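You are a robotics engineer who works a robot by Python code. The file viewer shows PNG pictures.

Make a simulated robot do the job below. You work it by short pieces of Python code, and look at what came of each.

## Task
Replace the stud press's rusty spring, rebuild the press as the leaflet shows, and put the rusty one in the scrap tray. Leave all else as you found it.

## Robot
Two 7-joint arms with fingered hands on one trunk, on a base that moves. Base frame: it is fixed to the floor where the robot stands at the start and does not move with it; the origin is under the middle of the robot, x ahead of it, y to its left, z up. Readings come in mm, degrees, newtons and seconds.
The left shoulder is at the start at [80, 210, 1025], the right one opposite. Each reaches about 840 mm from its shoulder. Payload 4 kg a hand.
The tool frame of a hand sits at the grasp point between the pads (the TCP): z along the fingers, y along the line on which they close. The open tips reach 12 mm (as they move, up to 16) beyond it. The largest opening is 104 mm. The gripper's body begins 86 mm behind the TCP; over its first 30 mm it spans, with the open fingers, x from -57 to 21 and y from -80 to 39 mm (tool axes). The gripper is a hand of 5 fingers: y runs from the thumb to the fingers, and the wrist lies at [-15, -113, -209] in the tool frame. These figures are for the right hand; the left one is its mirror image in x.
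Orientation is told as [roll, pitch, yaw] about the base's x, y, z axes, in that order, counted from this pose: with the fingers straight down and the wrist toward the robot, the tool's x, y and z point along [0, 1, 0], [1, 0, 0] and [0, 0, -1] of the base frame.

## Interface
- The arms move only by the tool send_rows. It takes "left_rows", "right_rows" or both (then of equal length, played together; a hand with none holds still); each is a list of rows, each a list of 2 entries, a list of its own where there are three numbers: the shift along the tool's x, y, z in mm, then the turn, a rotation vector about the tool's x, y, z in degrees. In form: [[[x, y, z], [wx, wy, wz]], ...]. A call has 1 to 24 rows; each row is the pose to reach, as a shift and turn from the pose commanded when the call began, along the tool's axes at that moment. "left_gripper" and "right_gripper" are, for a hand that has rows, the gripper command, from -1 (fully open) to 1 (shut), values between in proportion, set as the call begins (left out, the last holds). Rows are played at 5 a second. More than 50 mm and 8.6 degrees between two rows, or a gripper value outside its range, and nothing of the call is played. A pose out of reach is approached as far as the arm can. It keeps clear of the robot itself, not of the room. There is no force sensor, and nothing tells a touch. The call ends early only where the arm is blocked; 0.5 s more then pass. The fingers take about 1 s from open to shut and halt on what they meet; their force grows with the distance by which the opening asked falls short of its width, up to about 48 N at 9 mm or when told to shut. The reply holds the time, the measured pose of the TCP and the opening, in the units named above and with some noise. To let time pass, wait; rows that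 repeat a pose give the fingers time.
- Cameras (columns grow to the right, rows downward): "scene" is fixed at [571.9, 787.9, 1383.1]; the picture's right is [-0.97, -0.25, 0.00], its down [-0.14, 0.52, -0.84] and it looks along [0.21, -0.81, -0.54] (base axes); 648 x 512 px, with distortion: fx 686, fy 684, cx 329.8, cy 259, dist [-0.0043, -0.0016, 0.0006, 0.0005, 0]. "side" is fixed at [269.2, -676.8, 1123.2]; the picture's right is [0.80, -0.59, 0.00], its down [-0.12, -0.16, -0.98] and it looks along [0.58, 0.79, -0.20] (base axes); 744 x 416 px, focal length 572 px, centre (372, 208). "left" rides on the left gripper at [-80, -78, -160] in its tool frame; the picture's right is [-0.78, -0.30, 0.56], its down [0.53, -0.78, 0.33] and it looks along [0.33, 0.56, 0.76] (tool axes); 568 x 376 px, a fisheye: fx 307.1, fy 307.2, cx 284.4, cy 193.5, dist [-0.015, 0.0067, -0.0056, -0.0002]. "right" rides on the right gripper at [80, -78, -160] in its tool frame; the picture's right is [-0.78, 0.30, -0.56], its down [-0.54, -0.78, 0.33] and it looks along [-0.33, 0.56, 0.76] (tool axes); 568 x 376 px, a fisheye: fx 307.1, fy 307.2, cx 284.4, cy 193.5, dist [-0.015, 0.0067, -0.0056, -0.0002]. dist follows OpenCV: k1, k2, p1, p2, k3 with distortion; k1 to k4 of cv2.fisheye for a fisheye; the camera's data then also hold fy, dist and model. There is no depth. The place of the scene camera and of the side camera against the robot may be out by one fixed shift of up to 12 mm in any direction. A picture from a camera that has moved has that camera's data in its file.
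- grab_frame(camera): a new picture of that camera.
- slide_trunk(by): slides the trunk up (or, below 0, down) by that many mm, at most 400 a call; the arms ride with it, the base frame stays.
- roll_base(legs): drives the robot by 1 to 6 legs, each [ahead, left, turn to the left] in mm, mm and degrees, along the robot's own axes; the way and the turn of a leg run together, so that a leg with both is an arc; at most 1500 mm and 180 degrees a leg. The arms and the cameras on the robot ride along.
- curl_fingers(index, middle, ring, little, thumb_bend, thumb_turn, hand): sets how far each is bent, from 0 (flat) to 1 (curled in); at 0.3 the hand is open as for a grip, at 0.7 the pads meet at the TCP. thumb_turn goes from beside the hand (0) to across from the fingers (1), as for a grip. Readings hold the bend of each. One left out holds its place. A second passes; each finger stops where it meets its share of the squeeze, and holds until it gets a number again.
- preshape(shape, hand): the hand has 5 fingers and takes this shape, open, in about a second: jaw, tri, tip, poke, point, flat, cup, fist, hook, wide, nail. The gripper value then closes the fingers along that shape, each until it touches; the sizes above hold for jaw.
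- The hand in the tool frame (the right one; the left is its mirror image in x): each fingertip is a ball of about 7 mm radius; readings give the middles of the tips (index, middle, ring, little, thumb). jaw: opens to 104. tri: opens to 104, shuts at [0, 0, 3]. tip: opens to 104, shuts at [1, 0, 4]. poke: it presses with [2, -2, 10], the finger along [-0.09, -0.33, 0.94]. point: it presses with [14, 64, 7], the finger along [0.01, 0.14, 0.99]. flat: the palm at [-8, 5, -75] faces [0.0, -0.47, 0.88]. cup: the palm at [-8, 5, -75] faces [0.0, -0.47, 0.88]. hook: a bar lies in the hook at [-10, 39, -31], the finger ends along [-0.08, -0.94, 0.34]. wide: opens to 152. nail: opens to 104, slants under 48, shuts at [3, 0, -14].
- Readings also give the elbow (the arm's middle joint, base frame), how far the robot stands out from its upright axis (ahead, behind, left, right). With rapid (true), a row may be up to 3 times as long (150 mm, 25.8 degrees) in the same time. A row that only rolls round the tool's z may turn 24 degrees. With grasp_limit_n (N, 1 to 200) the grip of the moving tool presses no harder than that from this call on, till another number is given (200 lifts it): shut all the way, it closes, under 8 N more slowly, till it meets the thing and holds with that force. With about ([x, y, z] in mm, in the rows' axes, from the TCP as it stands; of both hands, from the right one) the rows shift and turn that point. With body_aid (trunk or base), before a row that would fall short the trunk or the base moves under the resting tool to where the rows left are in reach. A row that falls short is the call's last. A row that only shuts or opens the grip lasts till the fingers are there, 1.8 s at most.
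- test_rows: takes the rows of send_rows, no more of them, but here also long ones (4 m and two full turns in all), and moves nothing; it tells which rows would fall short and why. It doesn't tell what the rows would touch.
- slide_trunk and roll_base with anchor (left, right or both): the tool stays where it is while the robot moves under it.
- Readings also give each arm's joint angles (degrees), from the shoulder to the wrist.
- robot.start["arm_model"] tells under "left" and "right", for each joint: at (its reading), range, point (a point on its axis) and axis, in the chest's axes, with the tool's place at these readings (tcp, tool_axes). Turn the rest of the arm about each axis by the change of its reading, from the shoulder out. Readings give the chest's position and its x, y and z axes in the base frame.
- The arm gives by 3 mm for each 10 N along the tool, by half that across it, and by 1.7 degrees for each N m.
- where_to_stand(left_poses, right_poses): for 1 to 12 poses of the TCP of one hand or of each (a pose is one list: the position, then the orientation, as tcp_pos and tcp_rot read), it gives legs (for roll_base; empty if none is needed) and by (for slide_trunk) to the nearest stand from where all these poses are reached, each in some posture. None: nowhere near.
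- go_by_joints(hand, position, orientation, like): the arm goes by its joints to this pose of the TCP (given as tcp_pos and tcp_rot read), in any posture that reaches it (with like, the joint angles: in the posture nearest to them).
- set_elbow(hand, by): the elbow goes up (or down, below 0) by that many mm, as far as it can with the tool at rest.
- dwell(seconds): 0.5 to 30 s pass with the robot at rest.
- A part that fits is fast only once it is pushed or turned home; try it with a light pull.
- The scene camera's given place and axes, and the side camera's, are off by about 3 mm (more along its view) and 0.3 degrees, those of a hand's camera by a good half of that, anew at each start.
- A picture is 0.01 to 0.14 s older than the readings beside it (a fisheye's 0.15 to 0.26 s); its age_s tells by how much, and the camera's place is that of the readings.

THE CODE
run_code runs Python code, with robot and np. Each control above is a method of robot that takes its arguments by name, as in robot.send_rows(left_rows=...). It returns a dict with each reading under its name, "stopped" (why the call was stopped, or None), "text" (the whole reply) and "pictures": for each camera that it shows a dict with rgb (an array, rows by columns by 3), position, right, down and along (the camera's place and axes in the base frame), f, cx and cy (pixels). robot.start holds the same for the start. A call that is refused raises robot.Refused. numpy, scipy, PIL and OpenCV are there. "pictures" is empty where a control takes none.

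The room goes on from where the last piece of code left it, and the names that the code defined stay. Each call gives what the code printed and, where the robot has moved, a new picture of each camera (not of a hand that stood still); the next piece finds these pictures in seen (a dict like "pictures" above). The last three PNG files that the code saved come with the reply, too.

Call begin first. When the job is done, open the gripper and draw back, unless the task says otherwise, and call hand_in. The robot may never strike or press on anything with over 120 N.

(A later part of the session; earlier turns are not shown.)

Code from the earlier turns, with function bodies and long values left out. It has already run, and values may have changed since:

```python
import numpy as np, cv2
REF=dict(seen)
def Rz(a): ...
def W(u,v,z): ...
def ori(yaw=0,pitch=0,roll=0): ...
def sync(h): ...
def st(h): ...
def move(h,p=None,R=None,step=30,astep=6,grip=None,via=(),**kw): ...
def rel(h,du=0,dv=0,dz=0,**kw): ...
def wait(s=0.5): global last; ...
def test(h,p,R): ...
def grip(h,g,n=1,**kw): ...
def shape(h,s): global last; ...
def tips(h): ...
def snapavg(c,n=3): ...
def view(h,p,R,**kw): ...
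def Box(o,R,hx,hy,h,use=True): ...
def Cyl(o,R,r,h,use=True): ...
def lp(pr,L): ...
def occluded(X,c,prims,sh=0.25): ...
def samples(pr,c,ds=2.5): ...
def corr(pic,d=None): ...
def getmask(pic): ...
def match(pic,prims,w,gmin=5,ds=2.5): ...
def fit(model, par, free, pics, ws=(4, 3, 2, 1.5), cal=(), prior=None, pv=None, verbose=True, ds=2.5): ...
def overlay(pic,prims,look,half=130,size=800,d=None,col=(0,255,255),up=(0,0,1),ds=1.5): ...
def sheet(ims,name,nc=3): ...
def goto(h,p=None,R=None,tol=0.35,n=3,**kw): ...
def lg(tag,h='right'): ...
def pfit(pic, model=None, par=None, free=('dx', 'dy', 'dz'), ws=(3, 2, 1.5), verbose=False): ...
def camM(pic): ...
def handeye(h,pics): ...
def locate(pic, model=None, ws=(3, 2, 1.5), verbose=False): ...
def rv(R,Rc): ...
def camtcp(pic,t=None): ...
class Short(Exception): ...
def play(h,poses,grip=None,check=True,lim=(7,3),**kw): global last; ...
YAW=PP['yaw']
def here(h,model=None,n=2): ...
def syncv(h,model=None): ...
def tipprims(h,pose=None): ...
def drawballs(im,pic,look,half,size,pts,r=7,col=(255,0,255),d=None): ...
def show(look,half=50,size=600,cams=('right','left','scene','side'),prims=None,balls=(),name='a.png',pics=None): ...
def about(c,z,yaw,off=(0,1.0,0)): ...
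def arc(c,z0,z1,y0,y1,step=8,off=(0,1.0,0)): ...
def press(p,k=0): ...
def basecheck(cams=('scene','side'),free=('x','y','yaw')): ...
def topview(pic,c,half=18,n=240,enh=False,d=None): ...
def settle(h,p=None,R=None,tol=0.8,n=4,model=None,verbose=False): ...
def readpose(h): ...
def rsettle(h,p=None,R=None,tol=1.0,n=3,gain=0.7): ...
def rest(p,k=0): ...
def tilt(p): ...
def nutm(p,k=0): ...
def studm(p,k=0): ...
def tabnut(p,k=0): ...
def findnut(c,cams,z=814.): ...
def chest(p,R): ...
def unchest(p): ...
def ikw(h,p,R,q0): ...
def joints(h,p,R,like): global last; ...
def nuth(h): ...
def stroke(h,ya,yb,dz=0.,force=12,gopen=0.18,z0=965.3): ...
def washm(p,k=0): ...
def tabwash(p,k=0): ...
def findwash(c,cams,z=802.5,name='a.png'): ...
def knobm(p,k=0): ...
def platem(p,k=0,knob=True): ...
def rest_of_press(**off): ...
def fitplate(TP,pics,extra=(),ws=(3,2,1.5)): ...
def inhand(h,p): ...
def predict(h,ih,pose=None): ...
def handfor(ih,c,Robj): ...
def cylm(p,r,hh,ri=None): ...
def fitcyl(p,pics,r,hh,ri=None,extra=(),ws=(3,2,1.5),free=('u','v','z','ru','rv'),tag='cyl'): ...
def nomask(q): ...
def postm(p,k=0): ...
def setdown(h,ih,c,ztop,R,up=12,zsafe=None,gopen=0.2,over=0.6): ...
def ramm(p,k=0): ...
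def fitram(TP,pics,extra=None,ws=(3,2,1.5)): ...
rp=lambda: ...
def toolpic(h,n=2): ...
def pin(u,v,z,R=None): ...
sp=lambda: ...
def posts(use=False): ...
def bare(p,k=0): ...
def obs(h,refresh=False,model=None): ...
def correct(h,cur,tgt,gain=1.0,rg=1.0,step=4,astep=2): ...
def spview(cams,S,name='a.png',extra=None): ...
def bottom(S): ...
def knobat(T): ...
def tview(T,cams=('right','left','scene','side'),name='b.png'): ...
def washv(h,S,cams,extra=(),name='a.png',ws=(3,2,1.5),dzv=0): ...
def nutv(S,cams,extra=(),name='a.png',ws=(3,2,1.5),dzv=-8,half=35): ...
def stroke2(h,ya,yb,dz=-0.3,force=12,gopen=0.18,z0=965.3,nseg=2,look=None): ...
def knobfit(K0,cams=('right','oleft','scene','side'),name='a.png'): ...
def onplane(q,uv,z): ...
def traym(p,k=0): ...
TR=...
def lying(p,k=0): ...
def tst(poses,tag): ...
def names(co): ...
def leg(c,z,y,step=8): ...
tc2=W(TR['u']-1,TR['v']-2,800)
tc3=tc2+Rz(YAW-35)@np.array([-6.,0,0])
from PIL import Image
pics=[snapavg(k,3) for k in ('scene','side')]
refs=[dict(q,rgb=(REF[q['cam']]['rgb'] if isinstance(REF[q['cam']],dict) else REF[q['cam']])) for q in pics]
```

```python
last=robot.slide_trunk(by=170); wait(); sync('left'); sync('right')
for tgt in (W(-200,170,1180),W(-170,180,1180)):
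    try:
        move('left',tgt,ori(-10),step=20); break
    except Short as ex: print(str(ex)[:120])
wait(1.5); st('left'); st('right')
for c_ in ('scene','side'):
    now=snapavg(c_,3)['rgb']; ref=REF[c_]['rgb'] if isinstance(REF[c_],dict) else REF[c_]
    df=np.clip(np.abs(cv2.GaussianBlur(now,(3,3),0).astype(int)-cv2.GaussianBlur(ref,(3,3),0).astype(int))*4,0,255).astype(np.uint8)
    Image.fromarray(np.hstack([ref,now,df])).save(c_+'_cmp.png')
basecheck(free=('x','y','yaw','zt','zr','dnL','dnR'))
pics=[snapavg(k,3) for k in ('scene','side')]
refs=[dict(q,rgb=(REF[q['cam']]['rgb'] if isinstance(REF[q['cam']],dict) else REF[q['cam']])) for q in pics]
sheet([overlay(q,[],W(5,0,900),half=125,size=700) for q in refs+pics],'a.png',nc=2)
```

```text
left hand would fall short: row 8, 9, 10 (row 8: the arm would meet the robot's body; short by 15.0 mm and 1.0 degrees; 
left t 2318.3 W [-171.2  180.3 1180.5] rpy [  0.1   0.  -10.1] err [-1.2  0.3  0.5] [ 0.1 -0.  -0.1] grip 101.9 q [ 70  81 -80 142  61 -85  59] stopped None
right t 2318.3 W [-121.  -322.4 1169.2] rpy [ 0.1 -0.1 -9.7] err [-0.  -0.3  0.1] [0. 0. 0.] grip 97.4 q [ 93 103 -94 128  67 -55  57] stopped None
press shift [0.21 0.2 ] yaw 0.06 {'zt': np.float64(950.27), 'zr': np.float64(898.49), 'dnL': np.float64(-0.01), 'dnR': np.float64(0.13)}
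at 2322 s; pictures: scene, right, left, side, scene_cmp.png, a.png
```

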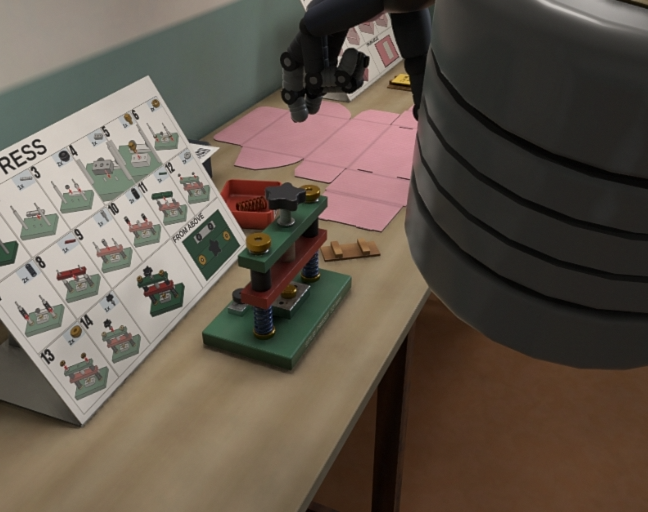

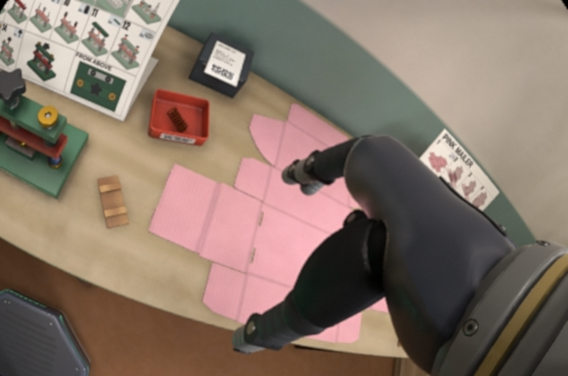

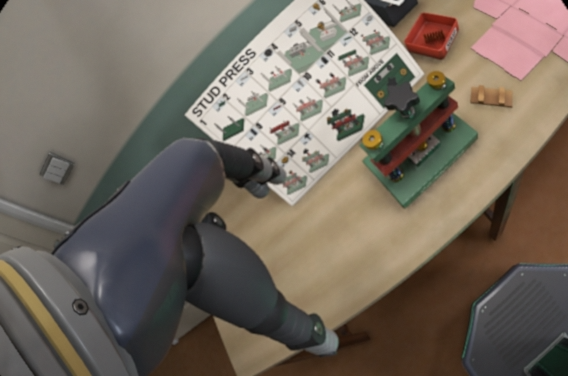

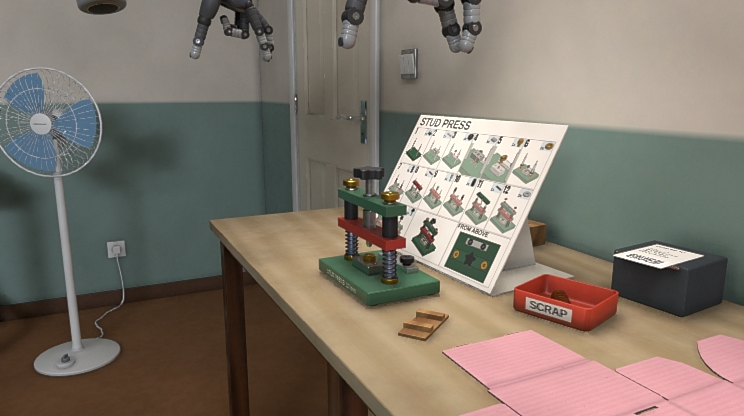

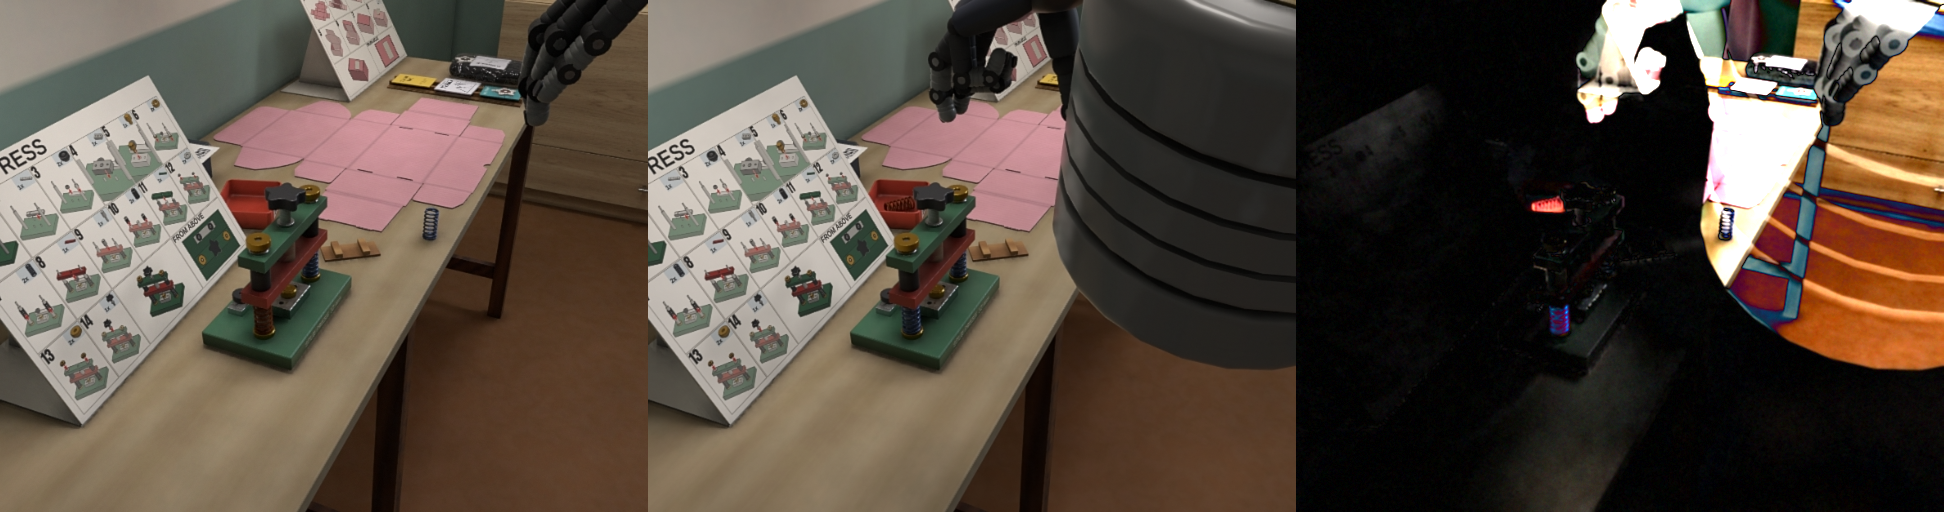

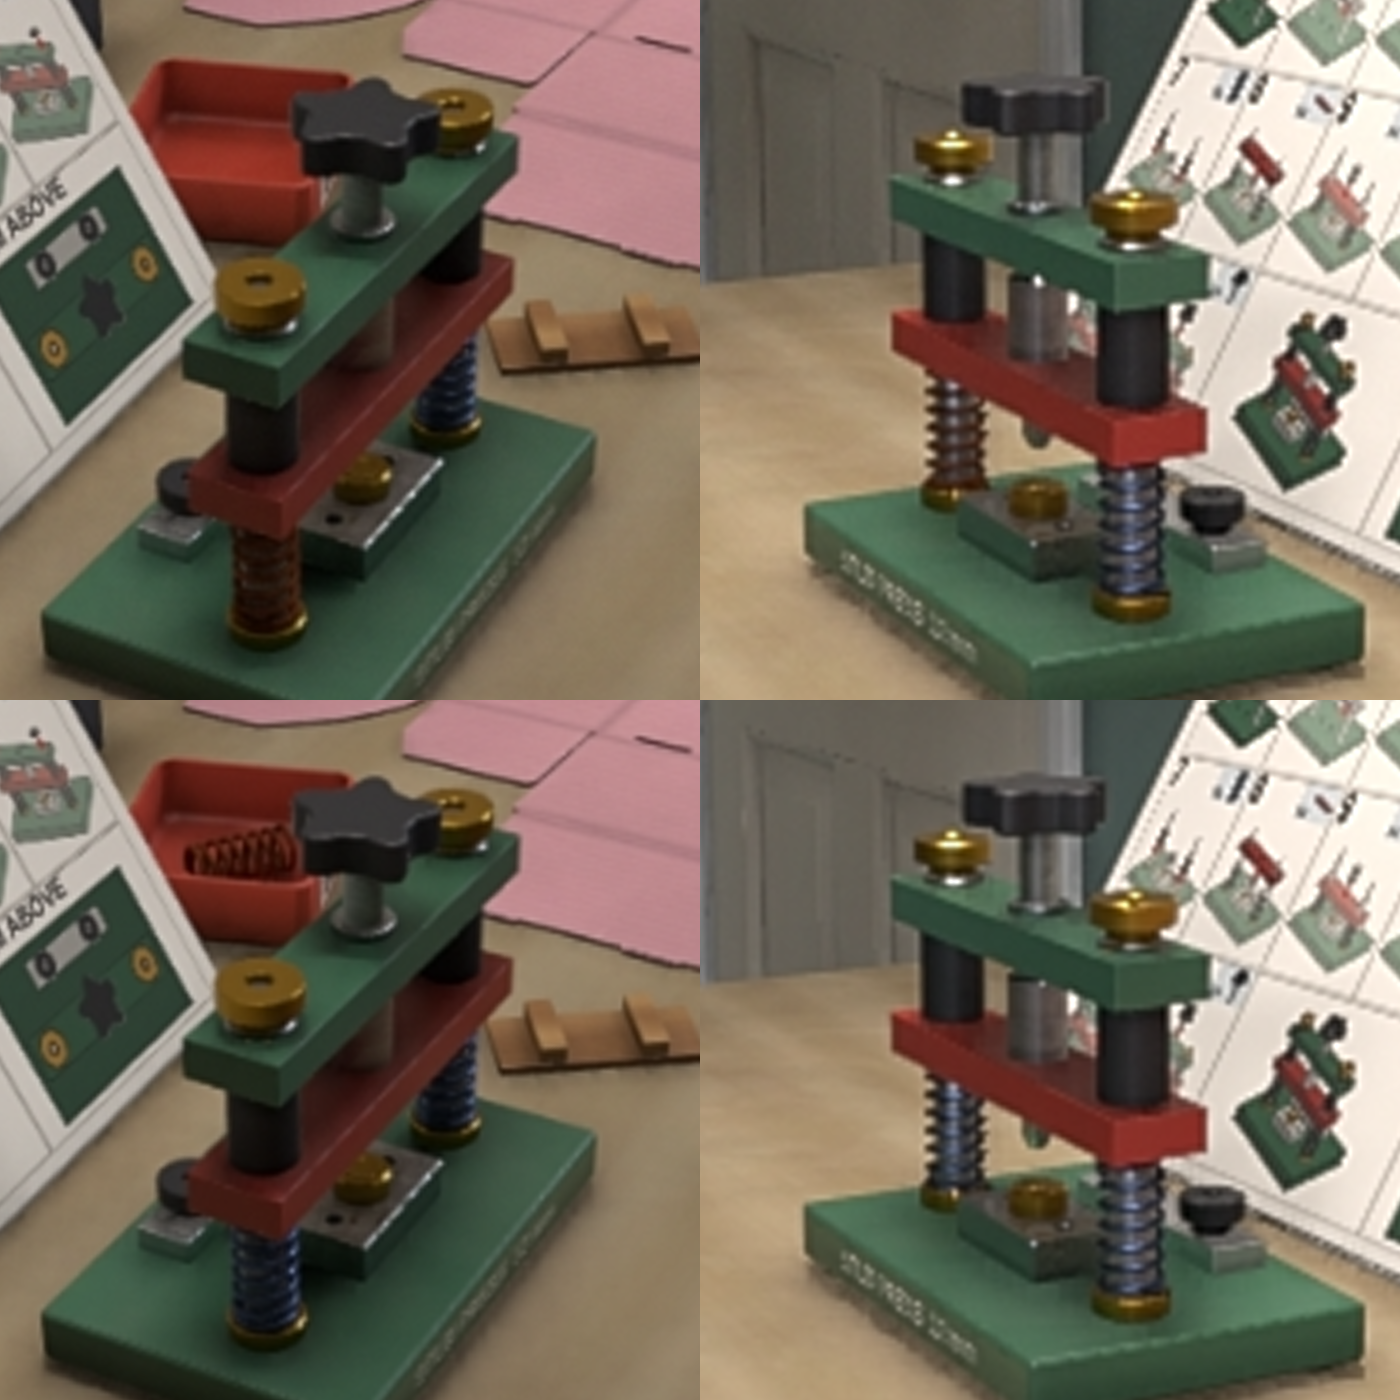

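Request:
hand_in()

```text
Handed in.
```

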